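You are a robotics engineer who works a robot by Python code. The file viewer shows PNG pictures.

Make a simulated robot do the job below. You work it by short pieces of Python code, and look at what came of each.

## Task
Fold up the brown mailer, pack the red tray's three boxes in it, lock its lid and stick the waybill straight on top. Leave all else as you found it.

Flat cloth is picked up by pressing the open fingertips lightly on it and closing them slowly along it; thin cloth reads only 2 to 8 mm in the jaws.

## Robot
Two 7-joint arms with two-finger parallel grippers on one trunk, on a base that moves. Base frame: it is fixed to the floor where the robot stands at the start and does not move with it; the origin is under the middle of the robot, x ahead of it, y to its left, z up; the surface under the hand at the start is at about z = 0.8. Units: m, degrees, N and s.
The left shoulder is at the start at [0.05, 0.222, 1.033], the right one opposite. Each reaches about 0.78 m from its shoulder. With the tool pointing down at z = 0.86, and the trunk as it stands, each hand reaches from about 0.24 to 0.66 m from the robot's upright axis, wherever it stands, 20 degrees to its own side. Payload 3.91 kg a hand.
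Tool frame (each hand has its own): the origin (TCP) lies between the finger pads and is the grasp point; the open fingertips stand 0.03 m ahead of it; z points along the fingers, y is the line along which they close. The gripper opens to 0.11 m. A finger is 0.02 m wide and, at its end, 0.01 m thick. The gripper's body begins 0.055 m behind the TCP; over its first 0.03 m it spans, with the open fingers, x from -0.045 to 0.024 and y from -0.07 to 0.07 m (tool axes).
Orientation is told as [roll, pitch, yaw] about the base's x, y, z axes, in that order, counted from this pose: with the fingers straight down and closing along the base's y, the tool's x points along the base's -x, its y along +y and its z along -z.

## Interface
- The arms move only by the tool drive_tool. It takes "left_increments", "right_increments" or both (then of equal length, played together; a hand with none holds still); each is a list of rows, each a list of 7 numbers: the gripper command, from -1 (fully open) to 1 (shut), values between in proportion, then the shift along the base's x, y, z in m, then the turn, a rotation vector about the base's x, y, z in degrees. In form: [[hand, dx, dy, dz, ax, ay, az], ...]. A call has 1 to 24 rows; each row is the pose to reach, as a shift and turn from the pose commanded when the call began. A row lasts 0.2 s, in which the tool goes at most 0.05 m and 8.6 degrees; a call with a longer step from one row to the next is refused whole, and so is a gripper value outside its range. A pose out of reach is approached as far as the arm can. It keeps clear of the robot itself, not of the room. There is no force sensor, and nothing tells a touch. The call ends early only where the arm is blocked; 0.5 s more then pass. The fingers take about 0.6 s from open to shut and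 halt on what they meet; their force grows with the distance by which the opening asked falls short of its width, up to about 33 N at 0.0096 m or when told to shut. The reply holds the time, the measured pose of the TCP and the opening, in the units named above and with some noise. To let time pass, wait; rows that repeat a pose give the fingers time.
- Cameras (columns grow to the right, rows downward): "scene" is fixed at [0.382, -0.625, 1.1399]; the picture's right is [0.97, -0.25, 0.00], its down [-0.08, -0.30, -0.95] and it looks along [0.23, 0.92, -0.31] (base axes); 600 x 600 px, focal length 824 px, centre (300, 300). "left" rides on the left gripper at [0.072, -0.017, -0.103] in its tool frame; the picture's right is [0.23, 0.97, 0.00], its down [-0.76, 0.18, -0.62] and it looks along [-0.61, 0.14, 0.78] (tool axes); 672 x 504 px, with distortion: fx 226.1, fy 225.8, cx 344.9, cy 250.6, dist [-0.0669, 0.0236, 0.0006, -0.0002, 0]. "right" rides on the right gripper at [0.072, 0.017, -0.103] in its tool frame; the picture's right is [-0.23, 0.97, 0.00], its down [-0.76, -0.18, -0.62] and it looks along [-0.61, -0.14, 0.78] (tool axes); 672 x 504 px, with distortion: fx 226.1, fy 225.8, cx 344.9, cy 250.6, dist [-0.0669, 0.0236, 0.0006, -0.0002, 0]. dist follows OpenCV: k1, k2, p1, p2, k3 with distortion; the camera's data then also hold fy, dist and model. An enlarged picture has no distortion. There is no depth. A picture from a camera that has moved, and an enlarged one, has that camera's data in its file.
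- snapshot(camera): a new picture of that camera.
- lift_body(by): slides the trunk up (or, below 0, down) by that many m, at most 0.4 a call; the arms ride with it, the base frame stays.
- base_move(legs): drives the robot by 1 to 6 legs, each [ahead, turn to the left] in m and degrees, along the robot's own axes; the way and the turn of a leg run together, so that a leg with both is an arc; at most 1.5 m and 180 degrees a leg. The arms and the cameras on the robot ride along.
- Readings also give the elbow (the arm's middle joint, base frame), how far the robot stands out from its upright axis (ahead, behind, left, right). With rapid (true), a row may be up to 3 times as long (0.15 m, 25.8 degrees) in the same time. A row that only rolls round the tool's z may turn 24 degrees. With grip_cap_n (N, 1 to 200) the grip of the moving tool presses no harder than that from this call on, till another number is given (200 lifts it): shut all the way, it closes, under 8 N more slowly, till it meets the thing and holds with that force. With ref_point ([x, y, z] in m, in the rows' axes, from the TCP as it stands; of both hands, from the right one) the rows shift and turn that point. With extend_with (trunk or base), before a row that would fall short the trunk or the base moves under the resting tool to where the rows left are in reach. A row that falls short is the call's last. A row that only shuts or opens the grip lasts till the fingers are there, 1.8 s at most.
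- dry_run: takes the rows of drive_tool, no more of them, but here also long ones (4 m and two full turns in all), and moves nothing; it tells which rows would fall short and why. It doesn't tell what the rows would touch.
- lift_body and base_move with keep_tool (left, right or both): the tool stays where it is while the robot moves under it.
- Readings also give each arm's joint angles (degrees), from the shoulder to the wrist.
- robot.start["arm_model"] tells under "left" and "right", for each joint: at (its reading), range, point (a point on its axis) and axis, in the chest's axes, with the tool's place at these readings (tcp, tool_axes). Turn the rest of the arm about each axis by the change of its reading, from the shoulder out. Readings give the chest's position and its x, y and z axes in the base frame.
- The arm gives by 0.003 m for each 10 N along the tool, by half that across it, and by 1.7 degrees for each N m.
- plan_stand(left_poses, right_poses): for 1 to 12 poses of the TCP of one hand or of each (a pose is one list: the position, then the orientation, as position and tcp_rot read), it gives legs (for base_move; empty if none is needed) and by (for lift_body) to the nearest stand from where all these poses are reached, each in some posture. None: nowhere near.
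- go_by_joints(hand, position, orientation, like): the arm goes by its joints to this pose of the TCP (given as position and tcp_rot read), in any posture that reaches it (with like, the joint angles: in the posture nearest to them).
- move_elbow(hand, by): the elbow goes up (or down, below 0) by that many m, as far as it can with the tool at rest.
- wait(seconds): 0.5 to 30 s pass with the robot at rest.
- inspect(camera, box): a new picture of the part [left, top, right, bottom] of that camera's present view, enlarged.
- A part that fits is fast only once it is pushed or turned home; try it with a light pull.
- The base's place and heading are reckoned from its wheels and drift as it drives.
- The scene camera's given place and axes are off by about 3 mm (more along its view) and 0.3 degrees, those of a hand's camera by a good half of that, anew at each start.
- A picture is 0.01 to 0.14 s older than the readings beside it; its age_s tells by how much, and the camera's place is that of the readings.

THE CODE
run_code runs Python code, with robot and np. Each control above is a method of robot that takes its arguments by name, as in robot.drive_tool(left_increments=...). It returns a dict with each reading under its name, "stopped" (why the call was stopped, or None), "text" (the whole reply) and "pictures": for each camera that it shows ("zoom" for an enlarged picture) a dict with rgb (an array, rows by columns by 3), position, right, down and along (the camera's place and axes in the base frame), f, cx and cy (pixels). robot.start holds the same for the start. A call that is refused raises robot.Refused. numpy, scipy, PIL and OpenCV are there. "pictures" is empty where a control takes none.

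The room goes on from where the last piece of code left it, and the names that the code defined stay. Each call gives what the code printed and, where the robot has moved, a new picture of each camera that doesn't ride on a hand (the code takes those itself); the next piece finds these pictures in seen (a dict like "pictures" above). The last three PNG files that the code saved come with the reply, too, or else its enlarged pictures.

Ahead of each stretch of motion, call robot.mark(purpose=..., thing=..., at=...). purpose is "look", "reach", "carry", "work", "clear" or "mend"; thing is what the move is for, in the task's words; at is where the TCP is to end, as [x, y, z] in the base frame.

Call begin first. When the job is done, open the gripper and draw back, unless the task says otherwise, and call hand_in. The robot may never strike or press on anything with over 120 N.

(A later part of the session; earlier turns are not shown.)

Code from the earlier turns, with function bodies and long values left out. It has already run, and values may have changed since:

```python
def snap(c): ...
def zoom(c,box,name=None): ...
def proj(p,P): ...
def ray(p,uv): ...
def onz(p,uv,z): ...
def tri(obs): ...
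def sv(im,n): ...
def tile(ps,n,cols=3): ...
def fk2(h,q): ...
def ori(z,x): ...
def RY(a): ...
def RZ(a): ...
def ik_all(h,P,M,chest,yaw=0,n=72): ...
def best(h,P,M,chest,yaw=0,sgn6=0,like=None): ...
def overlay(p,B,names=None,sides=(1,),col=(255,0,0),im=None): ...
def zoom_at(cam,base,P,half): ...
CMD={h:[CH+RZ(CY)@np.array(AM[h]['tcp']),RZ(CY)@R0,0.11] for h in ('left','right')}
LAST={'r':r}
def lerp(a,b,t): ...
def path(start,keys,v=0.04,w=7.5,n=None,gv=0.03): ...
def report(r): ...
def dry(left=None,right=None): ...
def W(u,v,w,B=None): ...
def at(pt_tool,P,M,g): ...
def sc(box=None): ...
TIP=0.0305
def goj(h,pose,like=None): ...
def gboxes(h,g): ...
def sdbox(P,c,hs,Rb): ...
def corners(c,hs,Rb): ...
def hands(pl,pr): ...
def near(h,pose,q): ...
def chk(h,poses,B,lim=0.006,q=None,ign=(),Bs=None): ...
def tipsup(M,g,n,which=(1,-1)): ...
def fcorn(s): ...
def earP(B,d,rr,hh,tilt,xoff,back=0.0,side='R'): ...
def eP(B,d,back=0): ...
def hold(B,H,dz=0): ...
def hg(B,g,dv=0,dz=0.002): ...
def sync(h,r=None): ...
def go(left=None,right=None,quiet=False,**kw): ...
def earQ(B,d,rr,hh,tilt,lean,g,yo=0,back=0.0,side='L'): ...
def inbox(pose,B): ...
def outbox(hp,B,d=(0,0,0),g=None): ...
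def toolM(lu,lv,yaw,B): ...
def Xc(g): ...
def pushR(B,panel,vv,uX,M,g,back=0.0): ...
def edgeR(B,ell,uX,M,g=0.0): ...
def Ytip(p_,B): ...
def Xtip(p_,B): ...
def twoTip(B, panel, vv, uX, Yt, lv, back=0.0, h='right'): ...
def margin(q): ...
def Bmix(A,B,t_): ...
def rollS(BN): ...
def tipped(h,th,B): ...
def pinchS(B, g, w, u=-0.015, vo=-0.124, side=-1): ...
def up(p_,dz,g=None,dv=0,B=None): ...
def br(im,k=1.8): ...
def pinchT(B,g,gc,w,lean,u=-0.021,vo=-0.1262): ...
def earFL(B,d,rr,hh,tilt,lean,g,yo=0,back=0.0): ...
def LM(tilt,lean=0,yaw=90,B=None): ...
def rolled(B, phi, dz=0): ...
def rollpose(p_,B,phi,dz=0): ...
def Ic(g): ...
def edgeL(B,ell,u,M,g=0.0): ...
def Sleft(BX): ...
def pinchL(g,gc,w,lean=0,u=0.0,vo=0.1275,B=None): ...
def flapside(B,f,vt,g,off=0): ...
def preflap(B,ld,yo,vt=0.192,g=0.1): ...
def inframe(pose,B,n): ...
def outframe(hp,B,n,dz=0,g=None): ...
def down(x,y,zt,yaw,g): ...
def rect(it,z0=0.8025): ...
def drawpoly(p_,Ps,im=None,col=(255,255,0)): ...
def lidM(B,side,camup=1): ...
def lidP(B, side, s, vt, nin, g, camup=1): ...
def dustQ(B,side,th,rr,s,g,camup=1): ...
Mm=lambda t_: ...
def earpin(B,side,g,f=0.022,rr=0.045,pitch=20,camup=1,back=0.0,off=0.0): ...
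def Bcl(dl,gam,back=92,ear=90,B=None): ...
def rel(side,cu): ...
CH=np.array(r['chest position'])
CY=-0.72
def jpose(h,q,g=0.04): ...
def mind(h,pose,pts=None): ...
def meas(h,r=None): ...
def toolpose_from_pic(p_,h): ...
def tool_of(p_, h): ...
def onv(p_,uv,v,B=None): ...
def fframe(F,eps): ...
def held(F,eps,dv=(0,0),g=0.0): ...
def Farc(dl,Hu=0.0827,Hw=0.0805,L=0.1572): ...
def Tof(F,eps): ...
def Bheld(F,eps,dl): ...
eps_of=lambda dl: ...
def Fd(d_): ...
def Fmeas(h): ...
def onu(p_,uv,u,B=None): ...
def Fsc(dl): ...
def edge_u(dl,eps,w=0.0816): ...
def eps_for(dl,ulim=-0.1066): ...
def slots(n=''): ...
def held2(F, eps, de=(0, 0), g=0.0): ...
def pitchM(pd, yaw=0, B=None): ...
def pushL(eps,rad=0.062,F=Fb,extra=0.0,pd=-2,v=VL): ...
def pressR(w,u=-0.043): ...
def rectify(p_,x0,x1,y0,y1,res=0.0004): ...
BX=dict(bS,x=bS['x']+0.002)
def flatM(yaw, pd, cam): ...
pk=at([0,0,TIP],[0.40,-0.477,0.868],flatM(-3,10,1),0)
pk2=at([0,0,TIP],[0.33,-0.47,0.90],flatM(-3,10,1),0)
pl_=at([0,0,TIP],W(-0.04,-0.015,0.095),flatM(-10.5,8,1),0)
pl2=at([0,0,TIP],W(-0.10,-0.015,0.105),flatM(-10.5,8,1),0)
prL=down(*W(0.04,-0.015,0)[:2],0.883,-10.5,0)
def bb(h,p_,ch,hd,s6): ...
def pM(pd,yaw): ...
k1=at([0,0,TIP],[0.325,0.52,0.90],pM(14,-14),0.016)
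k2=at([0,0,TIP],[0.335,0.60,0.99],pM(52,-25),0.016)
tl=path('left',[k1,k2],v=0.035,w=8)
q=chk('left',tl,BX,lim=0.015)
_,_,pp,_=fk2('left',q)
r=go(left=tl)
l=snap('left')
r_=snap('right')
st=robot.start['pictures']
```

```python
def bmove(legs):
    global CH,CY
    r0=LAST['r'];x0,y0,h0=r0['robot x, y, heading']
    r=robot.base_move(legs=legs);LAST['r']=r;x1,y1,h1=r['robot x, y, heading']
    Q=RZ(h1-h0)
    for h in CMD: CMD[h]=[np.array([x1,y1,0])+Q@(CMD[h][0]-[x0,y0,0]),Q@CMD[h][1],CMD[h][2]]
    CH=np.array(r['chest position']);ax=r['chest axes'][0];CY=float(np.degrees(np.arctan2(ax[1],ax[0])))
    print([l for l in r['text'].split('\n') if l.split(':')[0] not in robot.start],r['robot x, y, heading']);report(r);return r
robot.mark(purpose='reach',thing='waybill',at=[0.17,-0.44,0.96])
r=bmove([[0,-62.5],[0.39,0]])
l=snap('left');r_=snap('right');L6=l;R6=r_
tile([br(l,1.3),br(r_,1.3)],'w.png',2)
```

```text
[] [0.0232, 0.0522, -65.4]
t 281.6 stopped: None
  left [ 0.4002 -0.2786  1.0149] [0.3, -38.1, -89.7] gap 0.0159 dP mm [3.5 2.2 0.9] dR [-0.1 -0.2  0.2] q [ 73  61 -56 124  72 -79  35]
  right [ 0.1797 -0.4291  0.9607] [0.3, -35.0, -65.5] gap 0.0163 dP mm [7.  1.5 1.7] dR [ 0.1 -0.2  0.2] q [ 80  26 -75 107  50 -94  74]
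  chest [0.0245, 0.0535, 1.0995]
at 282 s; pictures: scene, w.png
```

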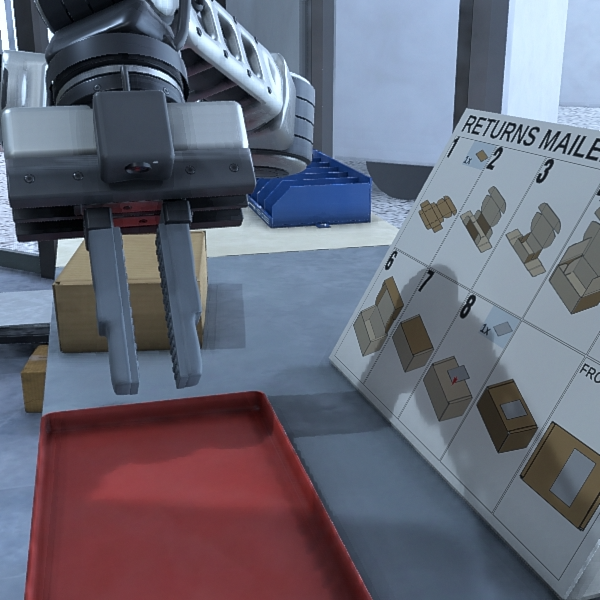

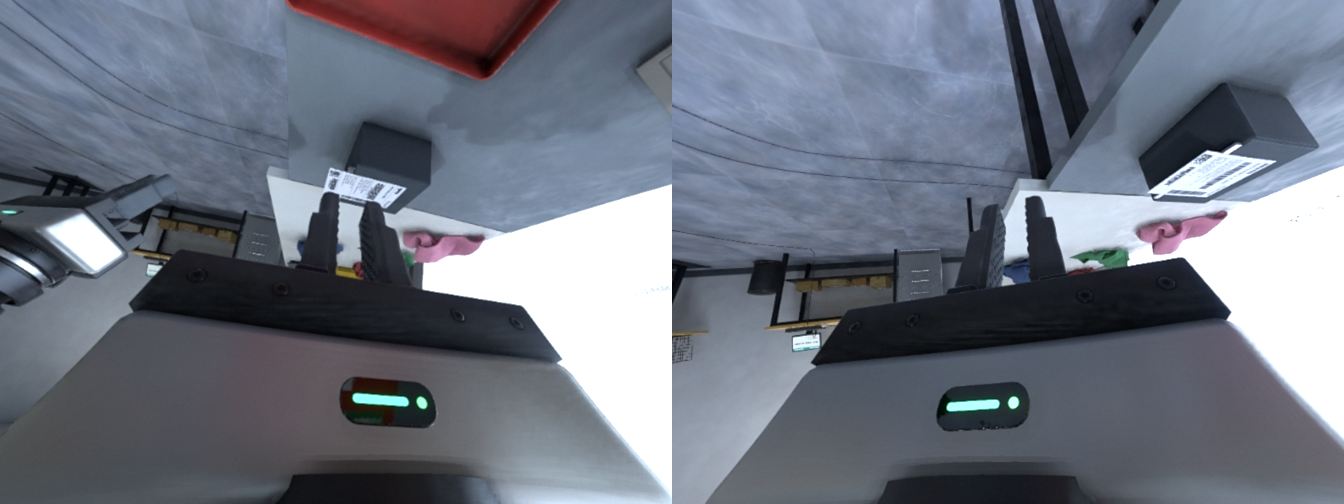

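```python
for h,dp in (('left',[0.0007,-0.0005,0.0009]),('right',[0.001,0.0011,0.0015])):
    P,M,g=meas(h);CMD[h]=[P-RZ(-64.6)@np.array(dp),CMD[h][1],CMD[h][2]]
zl=zoom('left',[305,115,445,220]);zr=zoom('right',[455,75,655,225]);ZL6=zl;ZR6=zr
tile([br(zl,1.0),br(zr,1.0),br(zl,2.5),br(zr,2.5)],'w.png',2)
```

```text
at 282 s; pictures: w.png
```

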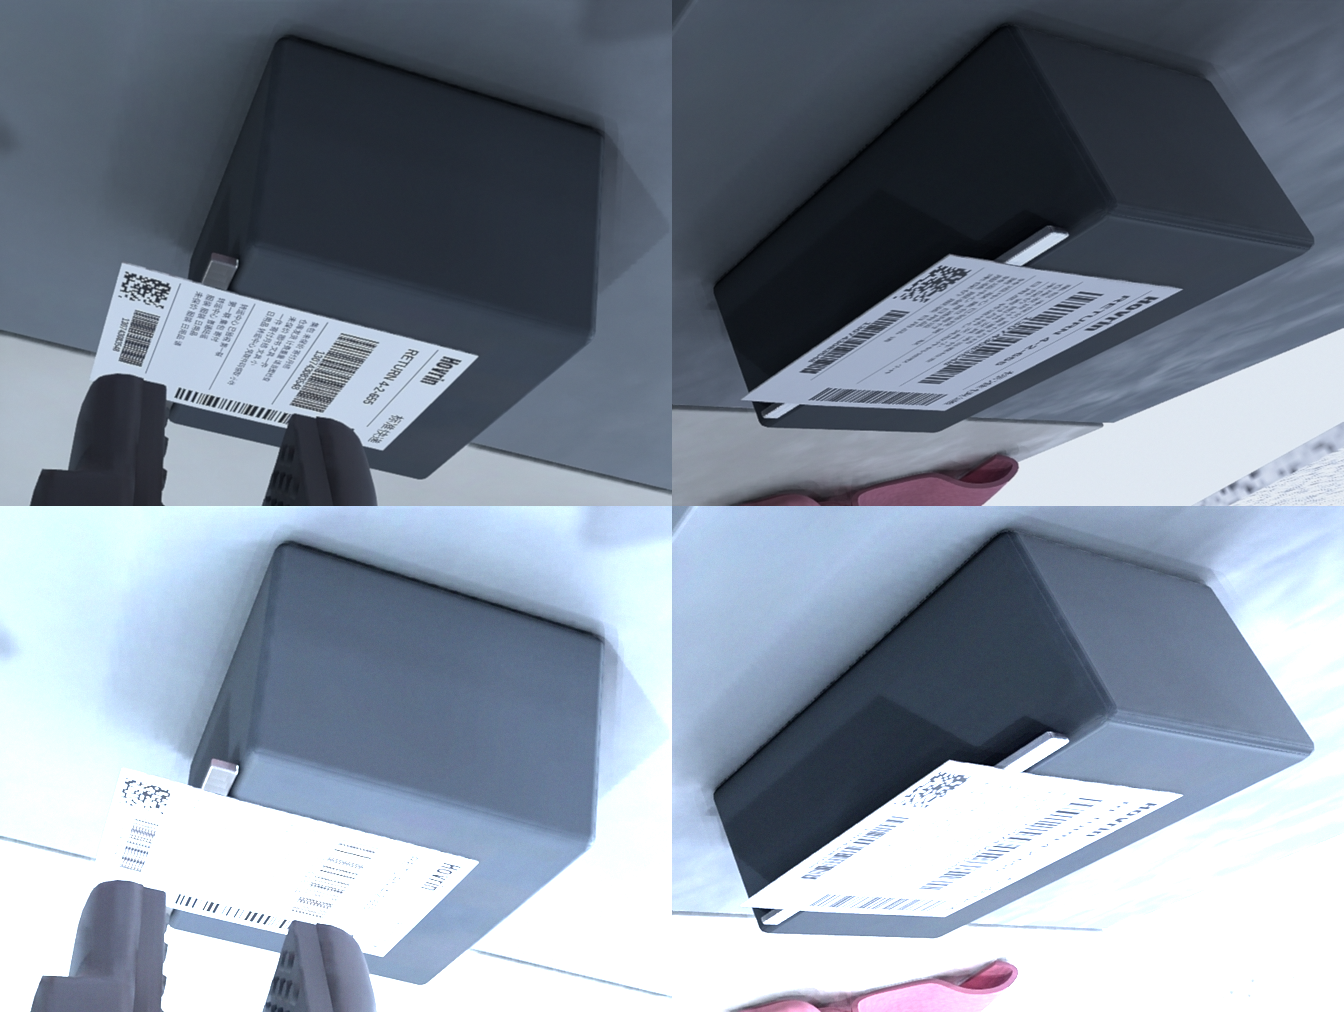

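```python
def unbias(p_,h):
    P,M=tool_of(p_,h);q=dict(p_);q['position']=p_['position']-M[:,1]*(0.003 if h=='left' else -0.0014);return q
zl=unbias(ZL6,'left');zr=unbias(ZR6,'right')
LP={}
for k,a_,b_ in (('A',(122,263),(275,254)),('B',(478,355),(510,289)),('C',(384,450),(273,410)),('D',(91,388),(68,401)),('bar1',(213,260),(385,232)),('bar2',(238,264),(397,236)),('foot',(281,36),(338,27)),('footB',(603,132),(541,78))):
    LP[k],e_=tri([(zl,a_),(zr,b_)]);print(k,LP[k].round(4),e_)
for a_,b_ in ('AB','BC','CD','DA'): print(a_,b_,np.linalg.norm(LP[a_]-LP[b_]).round(4))
d_=LP['B']-LP['A'];print('yaw',np.degrees(np.arctan2(d_[1],d_[0])),'slope',np.degrees(np.arctan2(d_[2],np.hypot(*d_[:2]))))
print('table edge',[onz(R6,uv,0.7995).round(3) for uv in ((395,150),(440,80),(490,5))],[onz(L6,uv,0.7995).round(3) for uv in ((288,170),(287,60))])
```

```text
A [ 0.3866 -0.4326  0.8736] [array([0. , 5.8]), array([ 0.5, -5.9])]
B [ 0.5003 -0.436   0.8749] [array([-0.9,  7.1]), array([ 0.9, -6.7])]
C [ 0.4986 -0.5123  0.8746] [array([-0.7,  5.4]), array([ 0.1, -4.7])]
D [ 0.385  -0.5098  0.875 ] [array([-0. ,  2.2]), array([-0.1, -2.1])]
bar1 [ 0.4116 -0.4201  0.8746] [array([-0.2,  7.5]), array([ 1. , -7.6])]
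bar2 [ 0.419  -0.4211  0.8738] [array([-0.4,  9. ]), array([ 1.3, -9.1])]
foot [ 0.4208 -0.4112  0.803 ] [array([0.2, 9.7]), array([ 1.9, -9.8])]
footB [ 0.5262 -0.414   0.8024] [array([-1. ,  7.3]), array([ 1.7, -6.8])]
A B 0.1137
B C 0.0763
C D 0.1136
D A 0.0772
yaw -1.7434147199095964 slope 0.63264214165221
table edge [array([ 0.297, -0.529,  0.8  ]), array([ 0.299, -0.433,  0.8  ]), array([ 0.302, -0.378,  0.8  ])] [array([ 0.31 , -0.582,  0.8  ]), array([ 0.32 , -0.356,  0.8  ])]
at 282 s; pictures: none, as the robot has not moved
```

```python
LBc=np.array([0.3858,-0.4712,0.872]);LBy=-1.7
def labpose(ins,dz,g,pd=0.0): return at([0,0,TIP],LBc+RZ(LBy)@np.array([ins,0,dz]),flatM(LBy,pd,-1),g)
pre=labpose(-0.03,0.0,0.026);pin=labpose(0.017,0,0.026)
qr=np.array(LAST['r']['right_joint angles'])
for ps_ in (pre,pin):
    qs,el=ik_all('right',ps_[0],ps_[1],CH,CY)
    for q_,e_ in zip(qs[::3],el[::3]): print(q_.round(0),e_.round(2))
    print()
```

```text
[  88.    5. -145.   59.  -86.  -51.  111.] [-0.05 -0.36  1.07]
[  83.   11. -131.   59. -100.  -43.  111.] [-0.07 -0.37  1.05]
[  77.   15. -117.   59. -116.  -36.  115.] [-0.09 -0.37  1.02]
[  70.   17. -102.   59. -135.  -30.  123.] [-0.1  -0.36  1.  ]
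[  62.   18.  -86.   59. -160.  -26.  137.] [-0.11 -0.35  0.97]
[ 48.  13. -56.  59. 144. -28. 169.] [-0.11 -0.31  0.91]
[  34.  -17.    6.   59. -109.   60.    4.] [-0.01 -0.21  0.87]
[  88.    5. -145.   59.   94.   51.  -69.] [-0.05 -0.36  1.07]
[  83.   11. -131.   59.   80.   43.  -69.] [-0.07 -0.37  1.05]
[  77.   15. -117.   59.   64.   36.  -65.] [-0.09 -0.37  1.02]
[  70.   17. -102.   59.   45.   30.  -57.] [-0.1  -0.36  1.  ]
[ 62.  18. -86.  59.  20.  26. -43.] [-0.11 -0.35  0.97]
[ 55.  16. -71.  59.  -9.  25. -26.] [-0.11 -0.33  0.94]
[ 48.  13. -56.  59. -36.  28. -11.] [-0.11 -0.31  0.91]
[ 42.   8. -42.  59. -58.  34.  -0.] [-0.09 -0.29  0.89]
[ 38.   2. -29.  59. -75.  40.   5.] [-0.07 -0.27  0.88]
[ 35.  -5. -15.  59. -89.  48.   6.] [-0.05 -0.24  0.87]

[  84.   -3. -146.   45.  -88.  -48.  119.] [-0.01 -0.34  1.05]
[  80.    1. -132.   45. -102.  -42.  119.] [-0.02 -0.34  1.03]
[  75.    4. -118.   45. -118.  -37.  123.] [-0.04 -0.35  1.02]
[  70.    6. -104.   45. -137.  -32.  129.] [-0.05 -0.34  0.99]
[  65.    7.  -89.   45. -159.  -29.  138.] [-0.06 -0.34  0.97]
[ 52.   3. -55.  45. 146. -31. 165.] [-0.05 -0.3   0.93]
[  42.  -16.   -0.   45. -100.   52.   -3.] [ 0.01 -0.24  0.9 ]
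[  43.  -22.   14.   45. -113.   57.   -5.] [ 0.03 -0.22  0.91]
[  81.   -0. -137.   45.   83.   44.  -61.] [-0.02 -0.34  1.04]
[  77.    3. -123.   45.   68.   39.  -59.] [-0.03 -0.35  1.02]
[  72.    5. -108.   45.   50.   34.  -54.] [-0.05 -0.34  1.  ]
[ 66.   7. -94.  45.  29.  30. -45.] [-0.05 -0.34  0.98]
[ 61.   6. -79.  45.   5.  29. -34.] [-0.06 -0.33  0.96]
[ 55.   4. -65.  45. -19.  29. -22.] [-0.06 -0.31  0.94]
[ 51.   2. -51.  45. -42.  32. -12.] [-0.05 -0.3   0.92]
[ 47.  -3. -37.  45. -61.  37.  -6.] [-0.04 -0.28  0.91]
[ 44.  -7. -23.  45. -77.  42.  -3.] [-0.02 -0.26  0.9 ]
[ 43. -13.  -9.  45. -91.  48.  -2.] [-0.01 -0.25  0.9 ]
at 282 s; pictures: none, as the robot has not moved
```

```python
def envclear(h,pose):
    P,M,g=pose;out={}
    C=np.concatenate([corners(np.array(c_),np.array(hs),Rb)@M.T+P for k,(c_,hs,Rb) in gboxes(h,g).items()])
    for k,(c_,hs) in {'table':([0.805,-0.2,0.3995],[0.5,1,0.4]),'table2':([0.77,-1.1,0.3995],[0.5,0.5,0.4]),'printer':([0.47,-0.475,0.837],[0.06,0.068,0.038]),'label':([0.40,-0.471,0.872],[0.015,0.04,0.001])}.items():
        out[k]=round(float(sdbox(C,np.array(c_),np.array(hs),np.eye(3)).min()),3)
    return out
pre=labpose(-0.035,0.002,0.026)
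qs,el=ik_all('right',pre[0],pre[1],CH,CY);qt=qs[np.linalg.norm(qs-[70,17,-102,59,45,30,-57],axis=1).argmin()];print(qt.round(0))
for t_ in np.linspace(0,1,11):
    q=qr+(qt-qr)*t_;ps_=jpose('right',q,0.016);print(round(t_,1),(ps_[0]+ps_[1]@[0,0,TIP]).round(3),envclear('right',ps_),hands(CMD['left'],ps_)[0])
```

```text
[  70.   18. -102.   61.   45.   30.  -58.]
0.0 [ 0.188 -0.446  0.936] {'table': 0.167, 'table2': 0.219, 'printer': 0.214, 'label': 0.191} 0.156
0.1 [ 0.225 -0.452  0.917] {'table': 0.132, 'table2': 0.188, 'printer': 0.173, 'label': 0.15} 0.148
0.2 [ 0.258 -0.457  0.901] {'table': 0.103, 'table2': 0.166, 'printer': 0.138, 'label': 0.115} 0.139
0.3 [ 0.287 -0.462  0.889] {'table': 0.082, 'table2': 0.15, 'printer': 0.11, 'label': 0.086} 0.133
0.4 [ 0.312 -0.467  0.879] {'table': 0.068, 'table2': 0.139, 'printer': 0.087, 'label': 0.062} 0.138
0.5 [ 0.332 -0.472  0.873] {'table': 0.059, 'table2': 0.131, 'printer': 0.07, 'label': 0.045} 0.15
0.6 [ 0.346 -0.475  0.869] {'table': 0.053, 'table2': 0.127, 'printer': 0.058, 'label': 0.034} 0.158
0.7 [ 0.356 -0.477  0.868] {'table': 0.049, 'table2': 0.12, 'printer': 0.05, 'label': 0.025} 0.168
0.8 [ 0.359 -0.477  0.868] {'table': 0.048, 'table2': 0.1, 'printer': 0.047, 'label': 0.023} 0.177
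0.9 [ 0.358 -0.475  0.871] {'table': 0.043, 'table2': 0.088, 'printer': 0.051, 'label': 0.026} 0.187
1.0 [ 0.351 -0.47   0.874] {'table': 0.041, 'table2': 0.079, 'printer': 0.059, 'label': 0.034} 0.189
at 282 s; pictures: none, as the robot has not moved
```

```python
robot.mark(purpose='reach',thing='waybill',at=[float(x) for x in pre[0]])
r=goj('right',pre,like=qt)
l=snap('left');r_=snap('right');L7=l;R7=r_
zl=zoom('left',[265,125,405,230]);zr=zoom('right',[250,90,420,250]);ZL7=zl;ZR7=zr
tile([br(l,1.3),br(r_,1.3),br(zl,1.4),br(zr,1.4)],'w.png',2)
```

```text
t 285.6 stopped: None
  left [ 0.4003 -0.2796  1.014 ] [0.4, -38.1, -89.7] gap 0.0159 dP mm [-0.1 -1.8  0. ] dR [-0.1 -0.3  0.2] q [ 73  61 -56 124  72 -79  35]
  right [ 0.3204 -0.4692  0.8728] [-90.1, -0.1, 88.4] gap 0.0163 dP mm [ 0.1  0.1 -1.2] dR [ 0.1 -0.1  0.1] q [ 68  19 -98  61  39  28 -54]
  chest [0.0241, 0.0539, 1.0988]
at 286 s; pictures: scene, w.png
```

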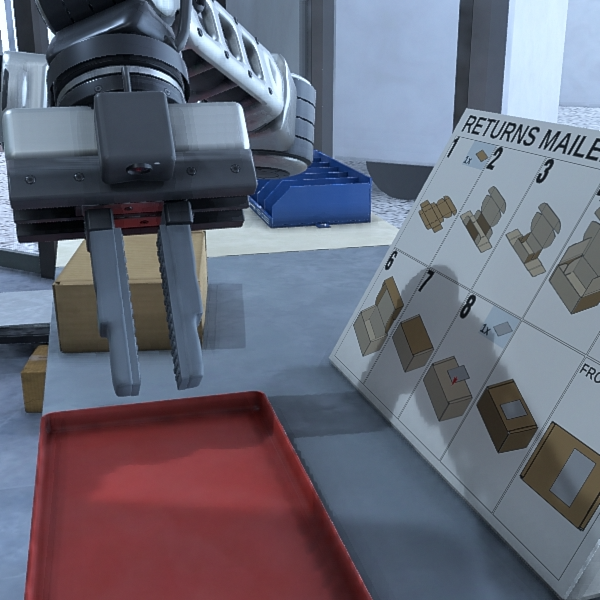

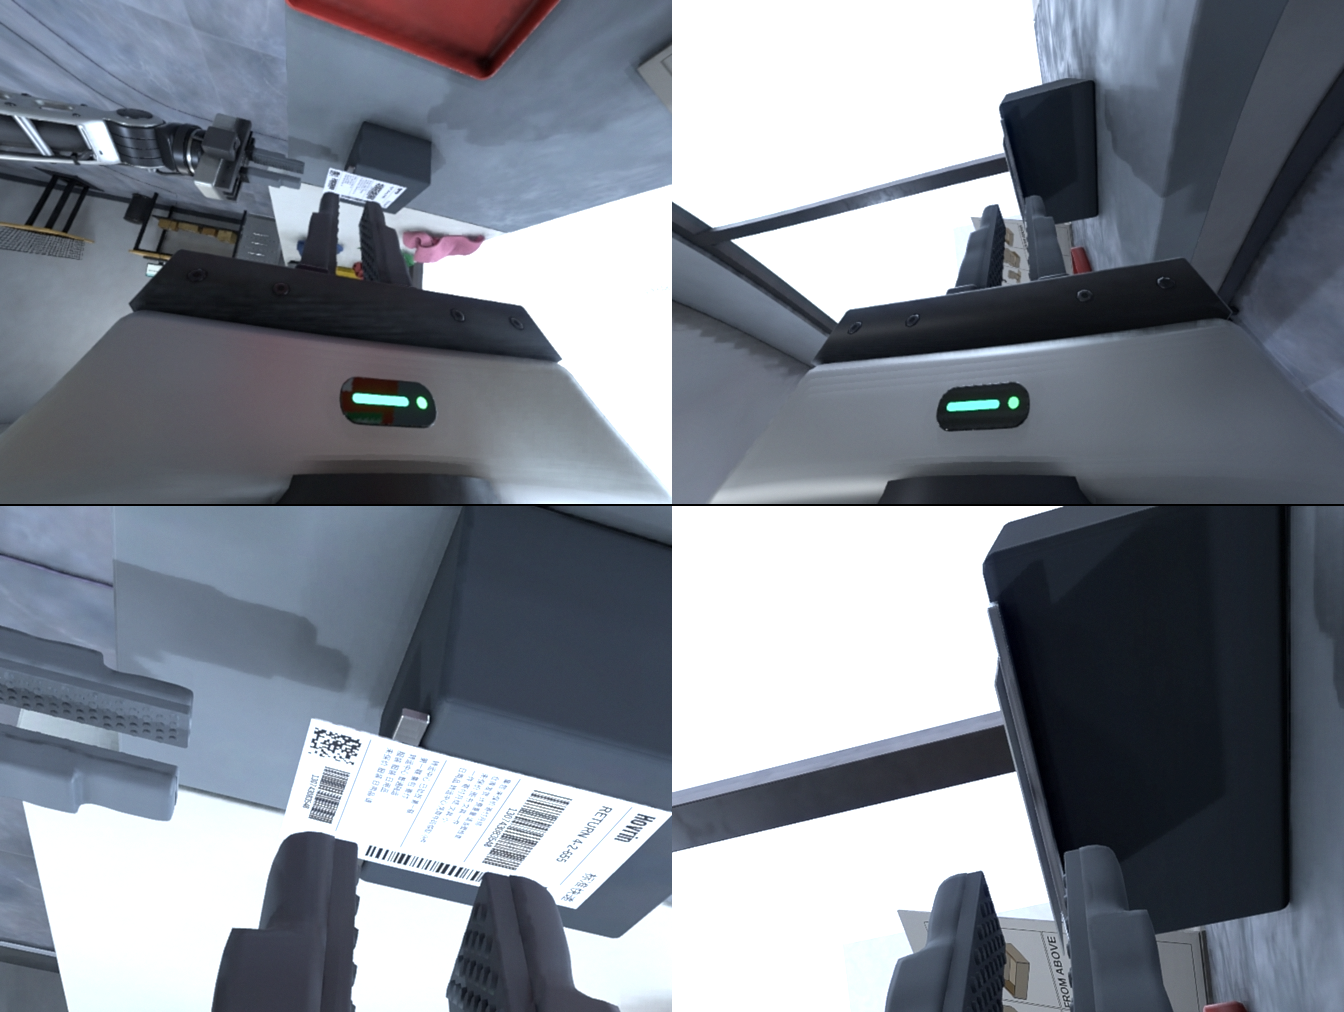

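```python
zq=zoom('right',[300,110,380,200]);sv(br(zq,1.5),'w.png')
zr=unbias(ZR7,'right')
def onx(p_,uv,x): 
    d=ray(p_,uv);o=p_['position'];return o+d*(x-o[0])/d[0]
for uv,x_ in (((324,174),0.385),((385,410),0.386),((318,100),0.41),((615,398),0.421),((613,0),0.419)): print(uv,onx(zr,uv,x_).round(4))
print(tri([(zr,(324,174)),(unbias(ZR6,'right'),(68,401))]))
print([ (k,proj(zr,LP[k]).round(0)) for k in 'ABCD'])
```

```text
(324, 174) [ 0.385  -0.5091  0.8751]
(385, 410) [ 0.386  -0.4459  0.8748]
(318, 100) [ 0.41   -0.5213  0.8748]
(615, 398) [ 0.421  -0.4139  0.8023]
(613, 0) [ 0.419  -0.5241  0.8012]
(array([ 0.3847, -0.5095,  0.8755]), [array([-2.1, -0.8]), array([ 0.2, -1.4])])
[('A', array([399., 447.])), ('B', array([386., 299.])), ('C', array([341.,  97.])), ('D', array([324., 171.]))]
at 286 s; pictures: w.png
```

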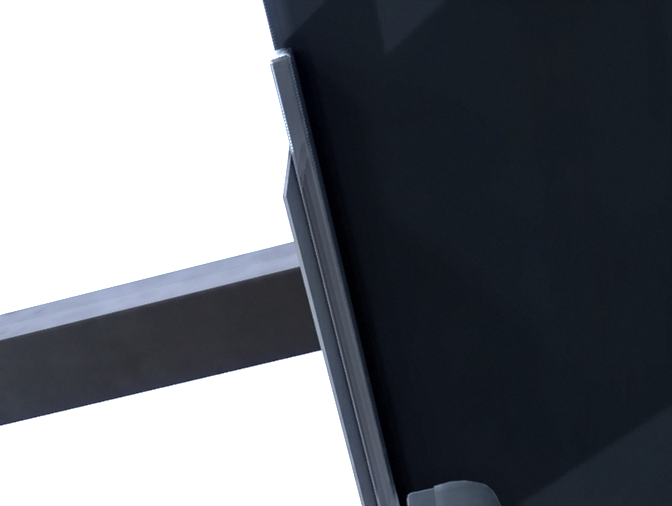

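```python
LBc=np.array([0.3858,-0.471,0.8762])
pin=labpose(0.018,0,0.022)
robot.mark(purpose='reach',thing='waybill',at=[float(x) for x in pin[0]])
r=go(right=path('right',[pin],v=0.02))
zl=zoom('left',[285,135,405,225]);zr=zoom('right',[280,110,410,250])
tile([br(zl,1.2),br(zr,1.5)],'w.png',2)
print([onx(unbias(zr,'right'),uv,0.385).round(4) for uv in ((300,100),)],proj(unbias(zr,'right'),[0.385,-0.5095,0.875]).round(0))
```

```text
NOTE ["right joints allow a turn about the tool's z of: [230.0, -160.0]"]
t 287.0 stopped: None
  left [ 0.4004 -0.2797  1.014 ] [0.2, -38.2, -89.7] gap 0.0159 dP mm [ 0.  -1.9  0. ] dR [-0.2 -0.2  0.1] q [ 73  61 -56 124  72 -79  35]
  right [ 0.3726 -0.4696  0.8765] [-90.2, 0.0, 88.5] gap 0.0221 dP mm [-0.7  1.   0.3] dR [-0.  -0.2  0.2] q [  69    6 -100   45   38   31  -49]
  chest [0.0242, 0.0539, 1.0988]
[array([ 0.385 , -0.5212,  0.8696])] [284. 198.]
at 287 s; pictures: scene, w.png
```

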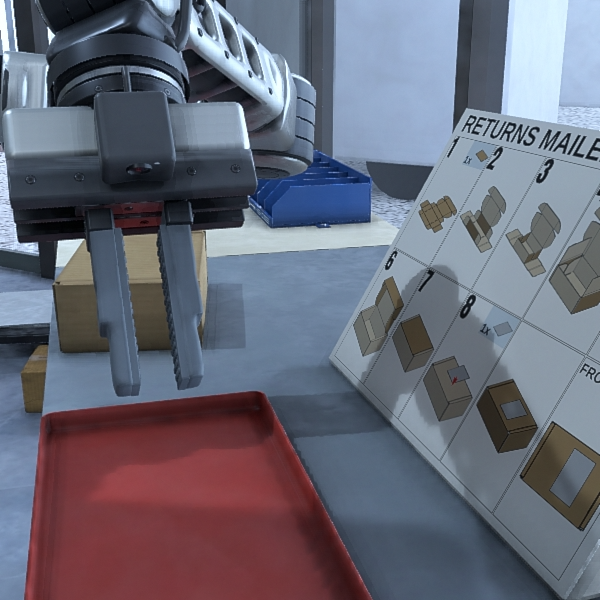

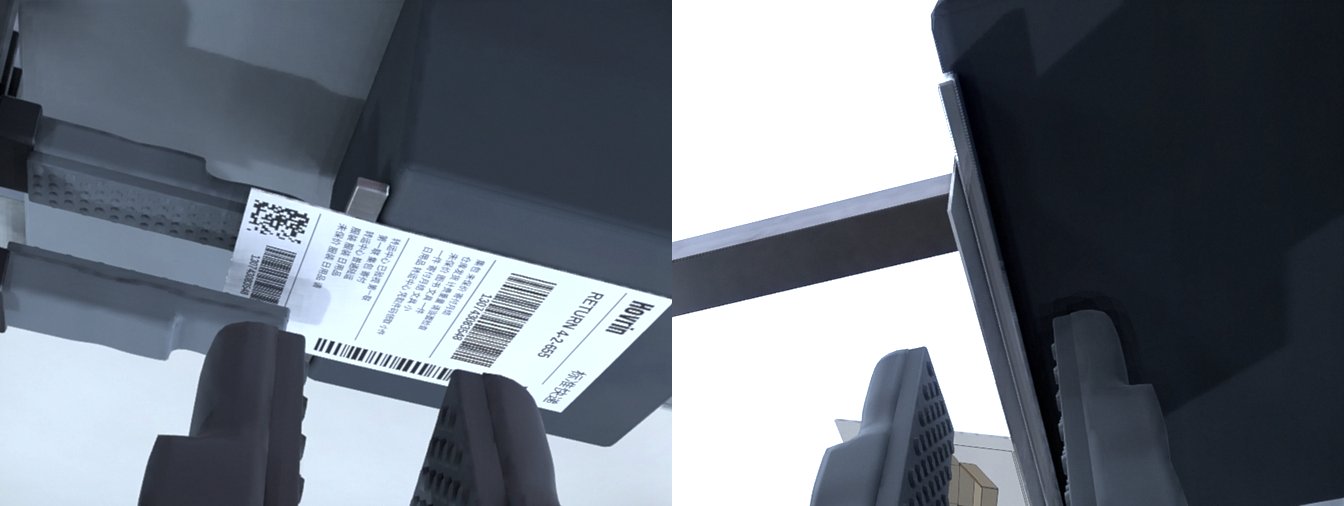

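```python
P,M,g=CMD['right']
r=go(right=[(P,M,0.0)],quiet=True);print(r['right_finger_gap'],r['right_position'])
ZL8=zoom('left',[285,135,425,240]);G0=meas('right')
def peel(a_,up=0.0,back=0.0):
    # turn about the label's far end, front end rising
    piv=LBc+RZ(LBy)@np.array([0.114,0,0]);Q=RZ(LBy)@RY(a_)@RZ(-LBy)
    return (piv+Q@(P-piv)+RZ(LBy)@np.array([-back,0,up]),Q@M,0.0)
robot.mark(purpose='work',thing='waybill',at=[float(x) for x in peel(4)[0]])
r=go(right=[peel(2),peel(4.3)])
zl=zoom('left',[285,135,425,240]);zr=zoom('right',[260,90,420,250])
tile([br(ZL8,1.0),br(zl,1.0),br(zr,1.5)],'w.png',2)
```

```text
NOTE ["right joints allow a turn about the tool's z of: [230.0, -160.0]"]
0.0002 [0.3726, -0.4695, 0.8765]
NOTE ["right joints allow a turn about the tool's z of: [230.0, -170.0]"]
t 288.3 stopped: None
  left [ 0.4006 -0.2796  1.0138] [0.3, -38.0, -89.6] gap 0.0159 dP mm [ 0.2 -1.8 -0.2] dR [ 0.  -0.2  0.3] q [ 73  61 -56 124  72 -79  35]
  right [ 0.3749 -0.4703  0.8849] [-85.7, 0.0, 88.6] gap 0.0002 dP mm [ 1.2  0.3 -0.8] dR [-0.   0.   0.3] q [  73    8 -103   50   37   26  -45]
  chest [0.0243, 0.054, 1.0988]
at 288 s; pictures: scene, w.png
```

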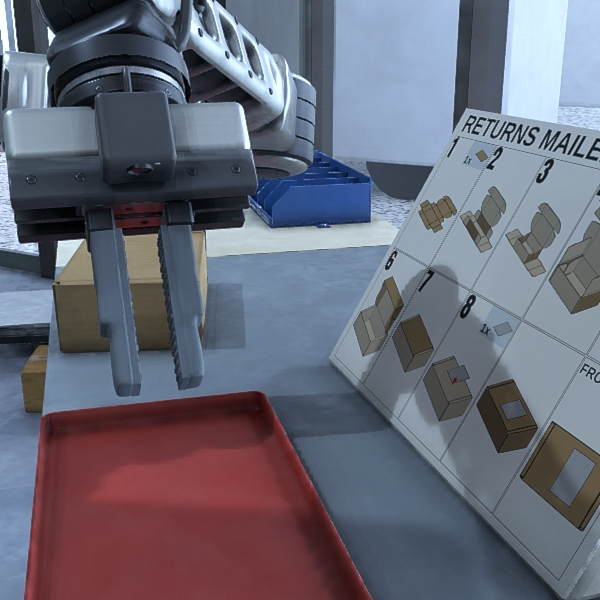

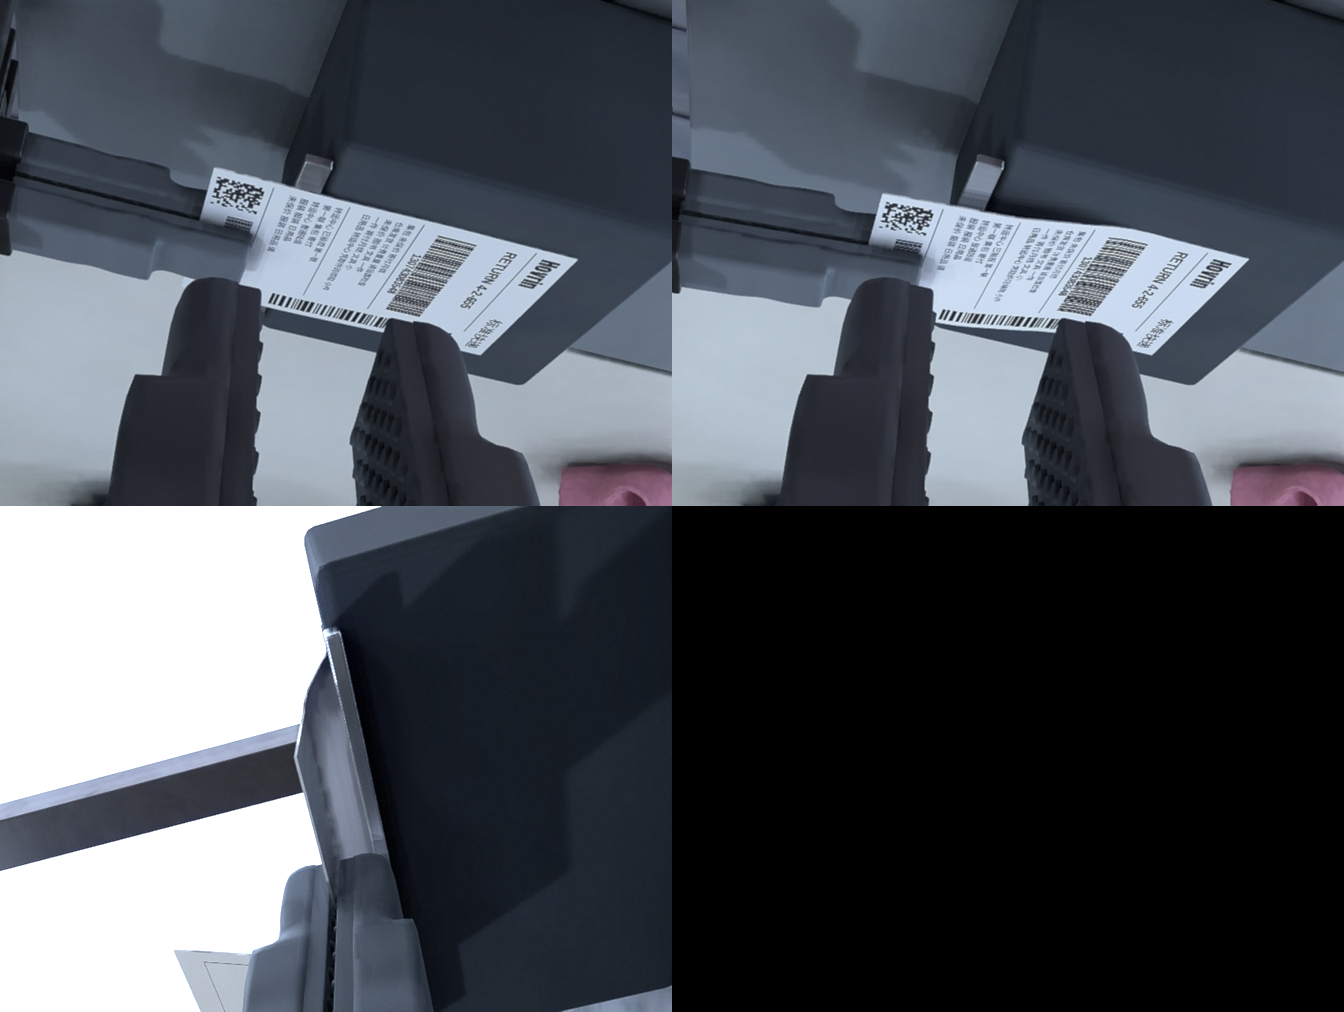

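```python
r=go(right=[peel(8),peel(12),peel(15,0.002),peel(16,0.007,0.001)])
zl=zoom('left',[280,135,430,248]);zr=zoom('right',[260,90,420,250])
tile([br(zl,1.0),br(zr,1.5)],'w.png',2)
```

```text
NOTE ["right joints allow a turn about the tool's z of: [220.0, -210.0]"]
t 289.5 stopped: None
  left [ 0.4004 -0.2796  1.0139] [0.3, -38.0, -89.6] gap 0.0159 dP mm [ 0.  -1.8 -0.1] dR [ 0.  -0.2  0.3] q [ 73  61 -56 124  72 -79  35]
  right [ 0.3772 -0.4719  0.9179] [-73.8, -0.1, 88.3] gap 0.0002 dP mm [-0.  -1.2 -0.2] dR [0.1 0.2 0. ] q [  88    8 -117   57   36   17  -28]
  chest [0.0242, 0.0539, 1.0988]
at 290 s; pictures: scene, w.png
```

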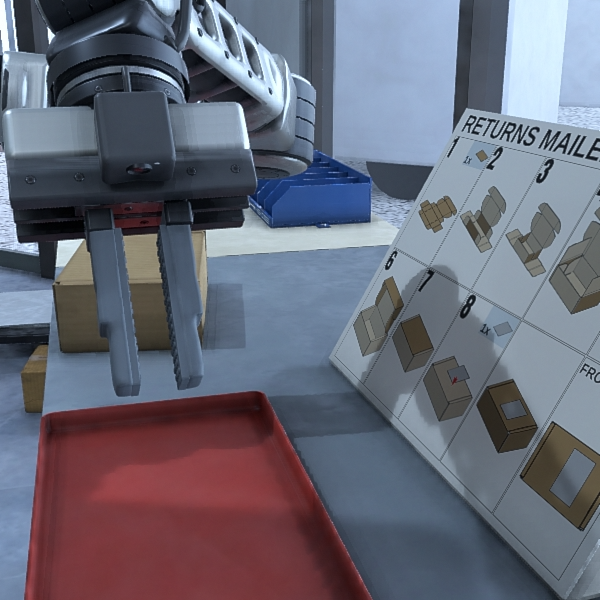

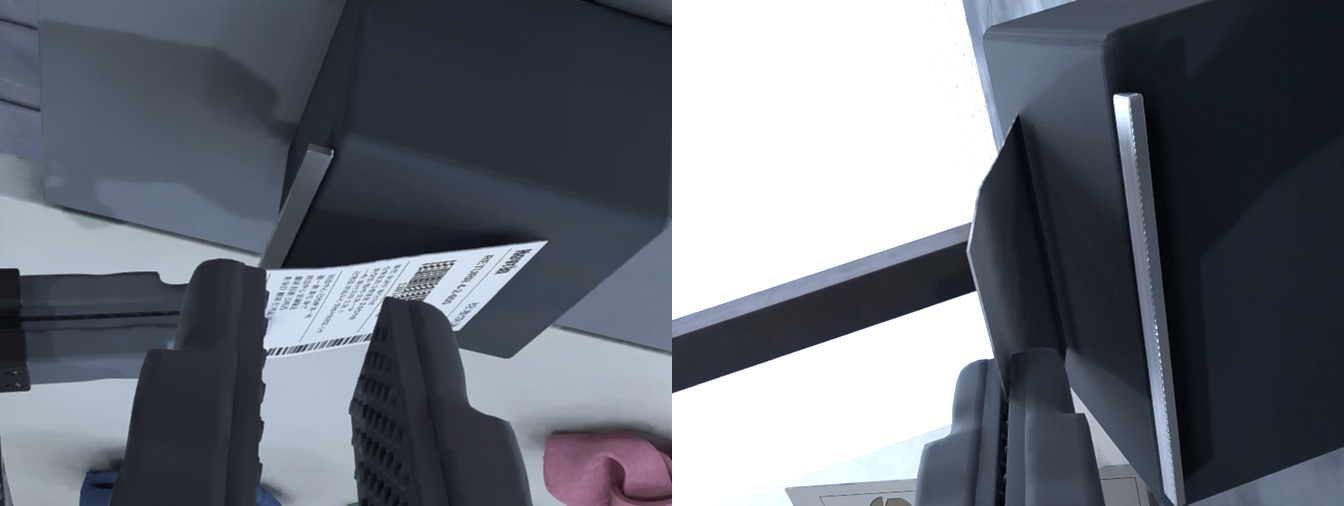

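```python
yb=BX['yaw']
plc=at([0,0,TIP],W(-0.04,-0.016,0.098),flatM(yb,3,-1),0);pl2=at([0,0,TIP],W(-0.09,-0.016,0.10),flatM(yb,3,-1),0);pl3=at([0,0,TIP],W(-0.06,-0.016,0.15),flatM(yb,0,-1),0)
pL1=at([0.0105,0,TIP],W(0.05,-0.016,0.082),pM(60,yb-50),0.03);pL2=at([0.0105,0,TIP],W(-0.05,-0.016,0.082),pM(60,yb-50),0.03);pL3=at([0.0105,0,TIP],W(0.05,-0.016,0.082),pM(75,yb),0.03)
for back,hd in ((0.39,-10),(0.39,0),(0.45,-10),(0.45,0),(0.33,0),(0.33,10),(0.39,10)):
    ch=np.array([0.0232-back*np.cos(np.radians(-65.2)),0.0522-back*np.sin(np.radians(-65.2)),1.099]);print(back,hd,ch.round(3))
    print('   R',[bb('right',p_,ch,hd,-1) for p_ in (plc,pl2,pl3)])
    print('   L',[bb('left',p_,ch,hd,-1) for p_ in (pL1,pL2,pL3)])
```

```text
0.39 -10 [-0.14   0.406  1.099]
   R [([56, 5, -91, 91, -31, -87, 3], 28), ([39, 4, -79, 99, -46, -86, -12], 27), ([49, 4, -79, 99, -39, -87, -11], 27)]
   L [([87, 18, -90, 57, 95, -59, -14], 41), ([88, 34, -91, 92, 83, -58, 9], 56), ([89, 1, -88, 37, 79, -78, 36], 24)]
0.39 0 [-0.14   0.406  1.099]
   R [([39, 13, -71, 99, -44, -85, -10], 30), ([28, 10, -66, 107, -54, -85, -18], 30), ([35, 10, -64, 107, -50, -85, -21], 30)]
   L [([88, -4, -91, 32, 103, -61, -29], 19), ([88, 18, -90, 80, 87, -58, 1], 41), None]
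0.45 -10 [-0.166  0.461  1.099]
   R [([60, 13, -91, 92, -28, -81, 6], 34), ([46, 14, -80, 102, -39, -83, -6], 32), ([56, 14, -82, 101, -32, -84, -5], 31)]
   L [([88, 0, -90, 28, 101, -61, -26], 23), ([89, 22, -93, 78, 86, -57, 7], 45), None]
0.45 0 [-0.166  0.461  1.099]
   R [([49, 24, -78, 101, -35, -84, -1], 31), ([33, 21, -67, 110, -46, -83, -13], 32), ([44, 23, -69, 110, -39, -85, -13], 30)]
   L [None, ([88, 5, -91, 63, 90, -58, -3], 28), None]
0.33 0 [-0.115  0.352  1.099]
   R [([38, 3, -73, 95, -49, -89, -12], 26), ([30, 1, -73, 101, -57, -92, -17], 23), ([37, 1, -70, 102, -53, -91, -20], 24)]
   L [([88, 13, -92, 57, 99, -59, -20], 36), ([86, 30, -89, 92, 85, -59, 3], 53), ([90, -2, -89, 41, 81, -78, 34], 21)]
0.33 10 [-0.115  0.352  1.099]
   R [([24, 7, -57, 103, -60, -84, -20], 30), ([16, 3, -58, 108, -68, -86, -24], 26), ([23, 4, -55, 110, -64, -85, -29], 27)]
   L [([88, -8, -92, 33, 107, -62, -34], 15), ([86, 14, -89, 80, 89, -60, -5], 37), None]
0.39 10 [-0.14   0.406  1.099]
   R [([27, 18, -56, 108, -52, -84, -16], 31), ([15, 13, -53, 114, -62, -82, -23], 33), ([22, 13, -50, 115, -57, -82, -28], 33)]
   L [None, ([87, 2, -89, 66, 91, -60, -8], 25), None]
at 290 s; pictures: none, as the robot has not moved
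```

```python
chF=np.array([-0.14,0.406,1.099]);hdF=-10
carF=at([0,0,TIP],W(-0.065,-0.016,0.165),flatM(yb,0,-1),0)
Q=RZ(CY-hdF);car=(CH+Q@(carF[0]-chF),Q@carF[1],0.0);print(car[0])
P,M,g=CMD['right']
up1=(P+[-0.02,0,0.04],RZ(LBy)@RY(-6)@RZ(-LBy)@M,0.0)
q1=near('right',up1,np.array(LAST['r']['right_joint angles']));print(q1.round(0))
qs,el=ik_all('right',car[0],car[1],CH,CY);qt=qs[np.linalg.norm(qs-[58,8,-86,99,-30,-87,-3],axis=1).argmin()];print(qt.round(0))
for t_ in np.linspace(0,1,11):
    q=q1+(qt-q1)*t_;ps_=jpose('right',q,0.0);end=ps_[0]+ps_[1]@[0,0,TIP+0.095]
    print(round(t_,1),(ps_[0]+ps_[1]@[0,0,TIP]).round(3),'end',end.round(3),'roll',round(np.degrees(np.arcsin(ps_[1][2,0]))),'pitch',round(np.degrees(np.arcsin(-ps_[1][2,2]))),hands(CMD['left'],ps_)[0])
tr=path('right',[up1,(up1[0]*0.5+car[0]*0.5+[0,-0.01,0.005],lerp(up1,car,0.5)[1],0.0),car],v=0.035,w=8)
dry(right=tr);print([hands(CMD['left'],p_)[0] for p_ in tr])
q=np.array(LAST['r']['right_joint angles'])
for p_ in tr: q=near('right',p_,q);print(q.round(0))
```

```text
[ 0.2855 -0.3711  0.965 ]
[  88.   16. -109.   66.   38.   15.  -35.]
[ 58.   5. -86. 101. -31. -94.  -6.]
0.0 [ 0.387 -0.471  0.953] end [ 0.481 -0.474  0.936] roll 0 pitch 10 0.146
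0.1 [ 0.393 -0.456  0.915] end [ 0.484 -0.464  0.888] roll 1 pitch 16 0.127
0.2 [ 0.396 -0.443  0.887] end [ 0.484 -0.458  0.853] roll 4 pitch 21 0.11
0.3 [ 0.397 -0.433  0.869] end [ 0.481 -0.456  0.832] roll 7 pitch 23 0.096
0.4 [ 0.395 -0.425  0.862] end [ 0.477 -0.458  0.825] roll 10 pitch 23 0.084
0.5 [ 0.392 -0.419  0.865] end [ 0.47  -0.462  0.831] roll 13 pitch 21 0.073
0.6 [ 0.385 -0.415  0.877] end [ 0.459 -0.467  0.848] roll 14 pitch 18 0.063
0.7 [ 0.373 -0.411  0.895] end [ 0.442 -0.473  0.873] roll 14 pitch 13 0.055
0.8 [ 0.356 -0.408  0.918] end [ 0.417 -0.479  0.904] roll 11 pitch 9 0.055
0.9 [ 0.331 -0.404  0.942] end [ 0.382 -0.483  0.936] roll 7 pitch 4 0.068
1.0 [ 0.298 -0.399  0.965] end [ 0.337 -0.485  0.965] roll 0 pitch 0 0.082
dry 10 every row is in reach
[np.float64(0.144), np.float64(0.139), np.float64(0.127), np.float64(0.117), np.float64(0.109), np.float64(0.1), np.float64(0.093), np.float64(0.088), np.float64(0.085), np.float64(0.082)]
[  87.   14. -108.   64.   31.   15.  -29.]
[ 82.  19. -99.  73.  45.   5. -50.]
[ 68.  21. -79.  82.  24. -12. -46.]
[ 59.  20. -69.  89.   9. -24. -39.]
[ 53.  18. -65.  95.  -4. -34. -34.]
[ 48.  14. -62.  99. -14. -44. -32.]
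[ 42.  10. -60. 101. -24. -53. -31.]
[ 40.   7. -62. 103. -33. -62. -28.]
[ 38.   3. -64. 102. -41. -70. -26.]
[ 36.  -1. -66. 101. -49. -78. -24.]
at 290 s; pictures: scene
```

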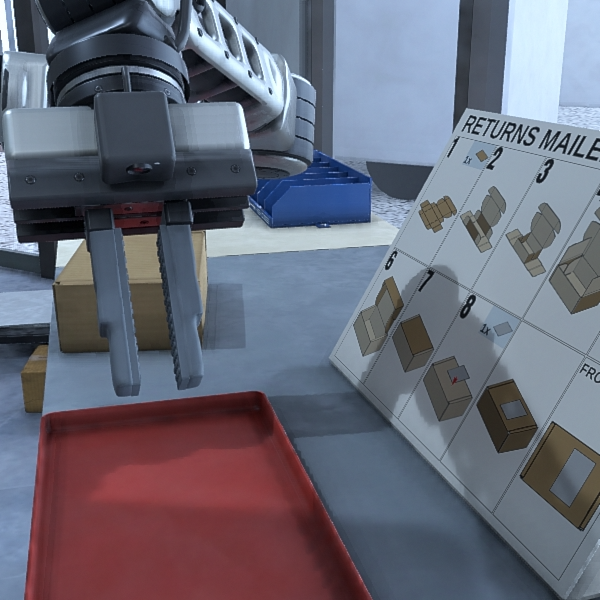

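```python
robot.mark(purpose='carry',thing='waybill',at=[float(x) for x in car[0]])
r=go(right=tr)
l=snap('left');r_=snap('right');L9=l;R9=r_
P,M,g=meas('right');zl=zoom_at('left',l,P+M@[0,0,0.07],90);zr=zoom('right',[260,90,440,250])
tile([br(l,1.2),br(r_,1.2),br(zl,1.2),br(zr,1.5)],'w.png',2)
```

```text
NOTE ["right joints allow a turn about the tool's z of: [10.0, -230.0]"]
t 292.0 stopped: None
  left [ 0.4004 -0.2797  1.0139] [0.4, -38.1, -89.7] gap 0.0159 dP mm [ 0.  -1.9 -0.1] dR [-0.1 -0.3  0.2] q [ 73  61 -56 124  72 -79  35]
  right [ 0.2834 -0.3719  0.9643] [-90.1, 0.0, 24.4] gap 0.0002 dP mm [-2.1 -0.8 -0.7] dR [-0.1 -0.   0. ] q [ 26  -6 -56 101 -57 -69 -32]
  chest [0.0249, 0.0535, 1.0993]
at 292 s; pictures: scene, w.png
```

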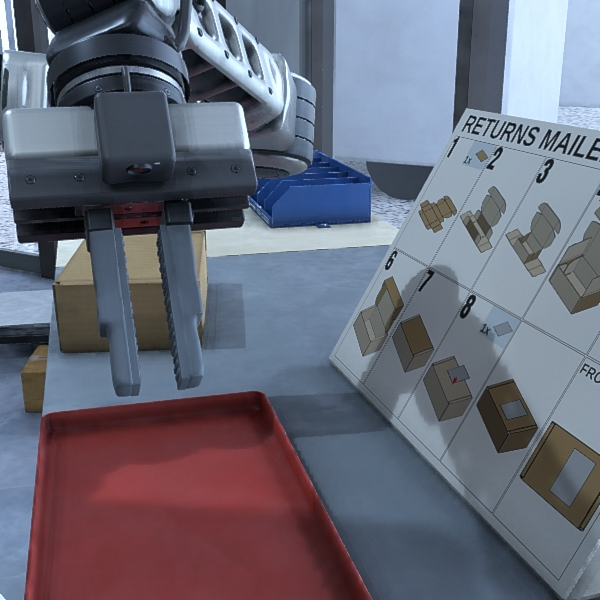

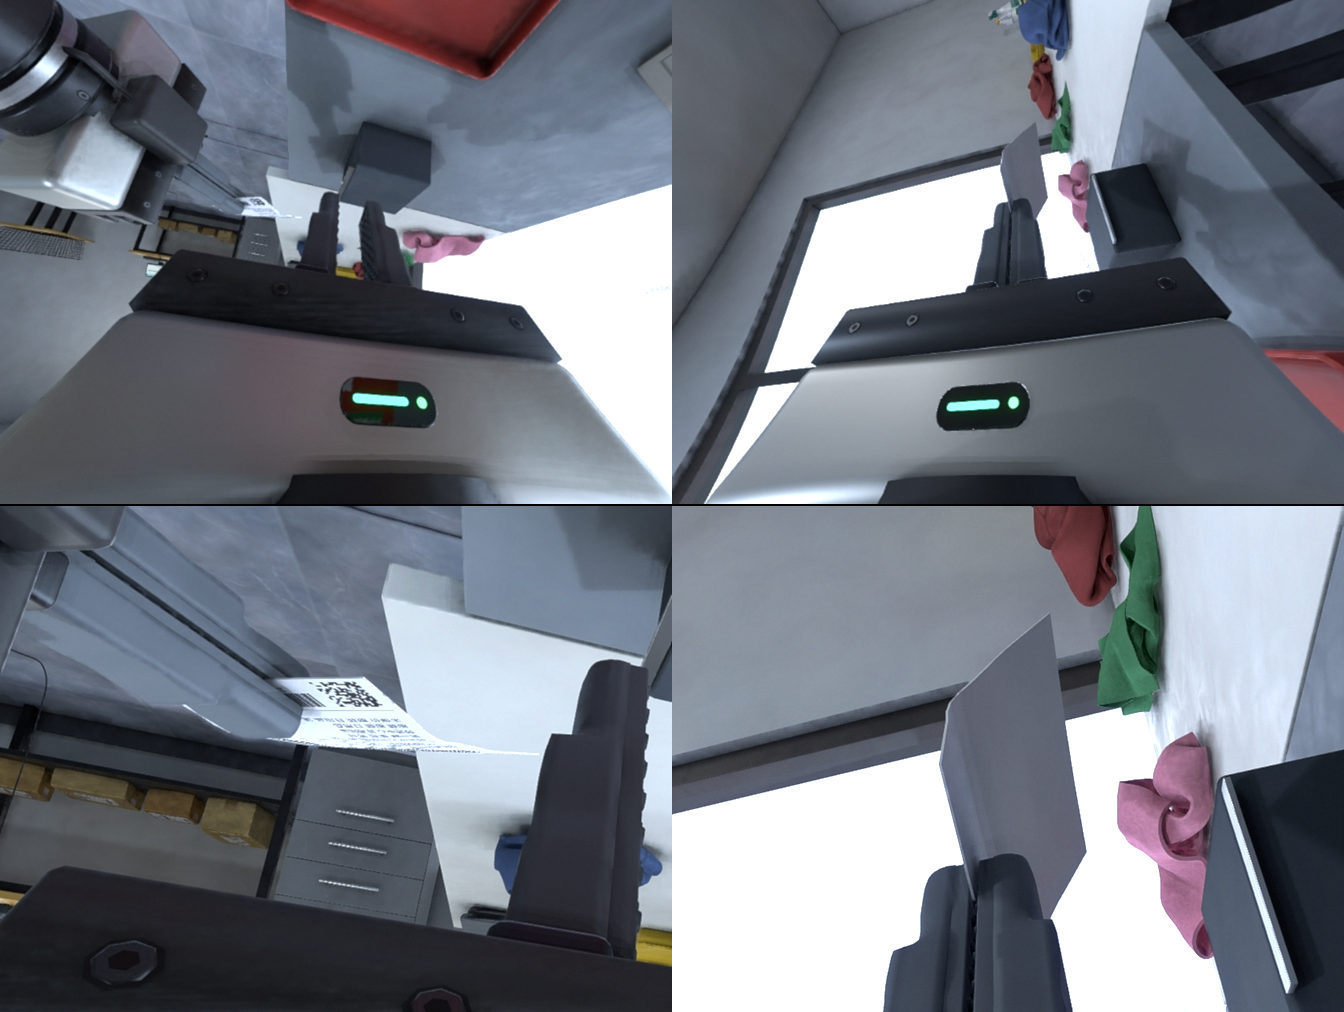

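```python
def intool(p_,h,uv,x):
    P,M=tool_of(p_,h);pu=unbias(p_,h);o=M.T@(pu['position']-P);d=M.T@ray(pu,uv);return o+d*(x-o[0])/d[0]
for uv,x_ in (((377,108),0.0385),((414,346),-0.0385),((269,258),0.0385),((275,200),0.0385),((300,170),0.0385),((330,143),0.0385)): print(uv,intool(zr,'right',uv,x_).round(4))
print(LAST['r']['right_elbow'],LAST['r']['stands out'])
dp0={h:RZ(-CY)@(meas(h)[0]-CMD[h][0]) for h in CMD}
robot.mark(purpose='carry',thing='waybill',at=[float(x) for x in carF[0]])
r=bmove([[-0.39,0],[0,53.8]])
for h in CMD: CMD[h][0]=meas(h)[0]-RZ(CY)@dp0[h]
l=snap('left');r_=snap('right');L10=l;R10=r_;z=sc([0,130,260,370])
tile([overlay(l,BX,names=['lid','flap','topL','topR'],sides=(-1,),im=br(l,1.3)),overlay(r_,BX,names=['lid','flap','topL','topR'],sides=(-1,),im=br(r_,1.3))],'w.png',2);tile([br(z,1.3)],'s.png',1)
```

```text
(377, 108) [0.0385 0.0262 0.1047]
(414, 346) [-0.0385  0.0265  0.1195]
(269, 258) [0.0385 0.0025 0.0042]
(275, 200) [0.0385 0.0017 0.0376]
(300, 170) [0.0385 0.0063 0.057 ]
(330, 143) [0.0385 0.0131 0.0764]
[-0.055, -0.1893, 0.8371] [0.525, 0.293, 0.545, 0.293]
[] [-0.1413, 0.4127, -9.3]
t 297.0 stopped: None
  left [0.3488 0.5335 1.0145] [0.3, -38.1, -34.1] gap 0.0159 dP mm [ 6.5 -8.2  0.5] dR [ 0.1 -0.2 -0.3] q [ 73  61 -56 124  72 -79  34]
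  right [0.3578 0.3846 0.9642] [-90.1, 0.0, 79.7] gap 0.0002 dP mm [ 2.  -9.8 -0.8] dR [-0.  -0.1 -0.8] q [ 26  -6 -56 101 -57 -69 -32]
  chest [-0.1392, 0.411, 1.0993]
at 297 s; pictures: scene, w.png, s.png
```

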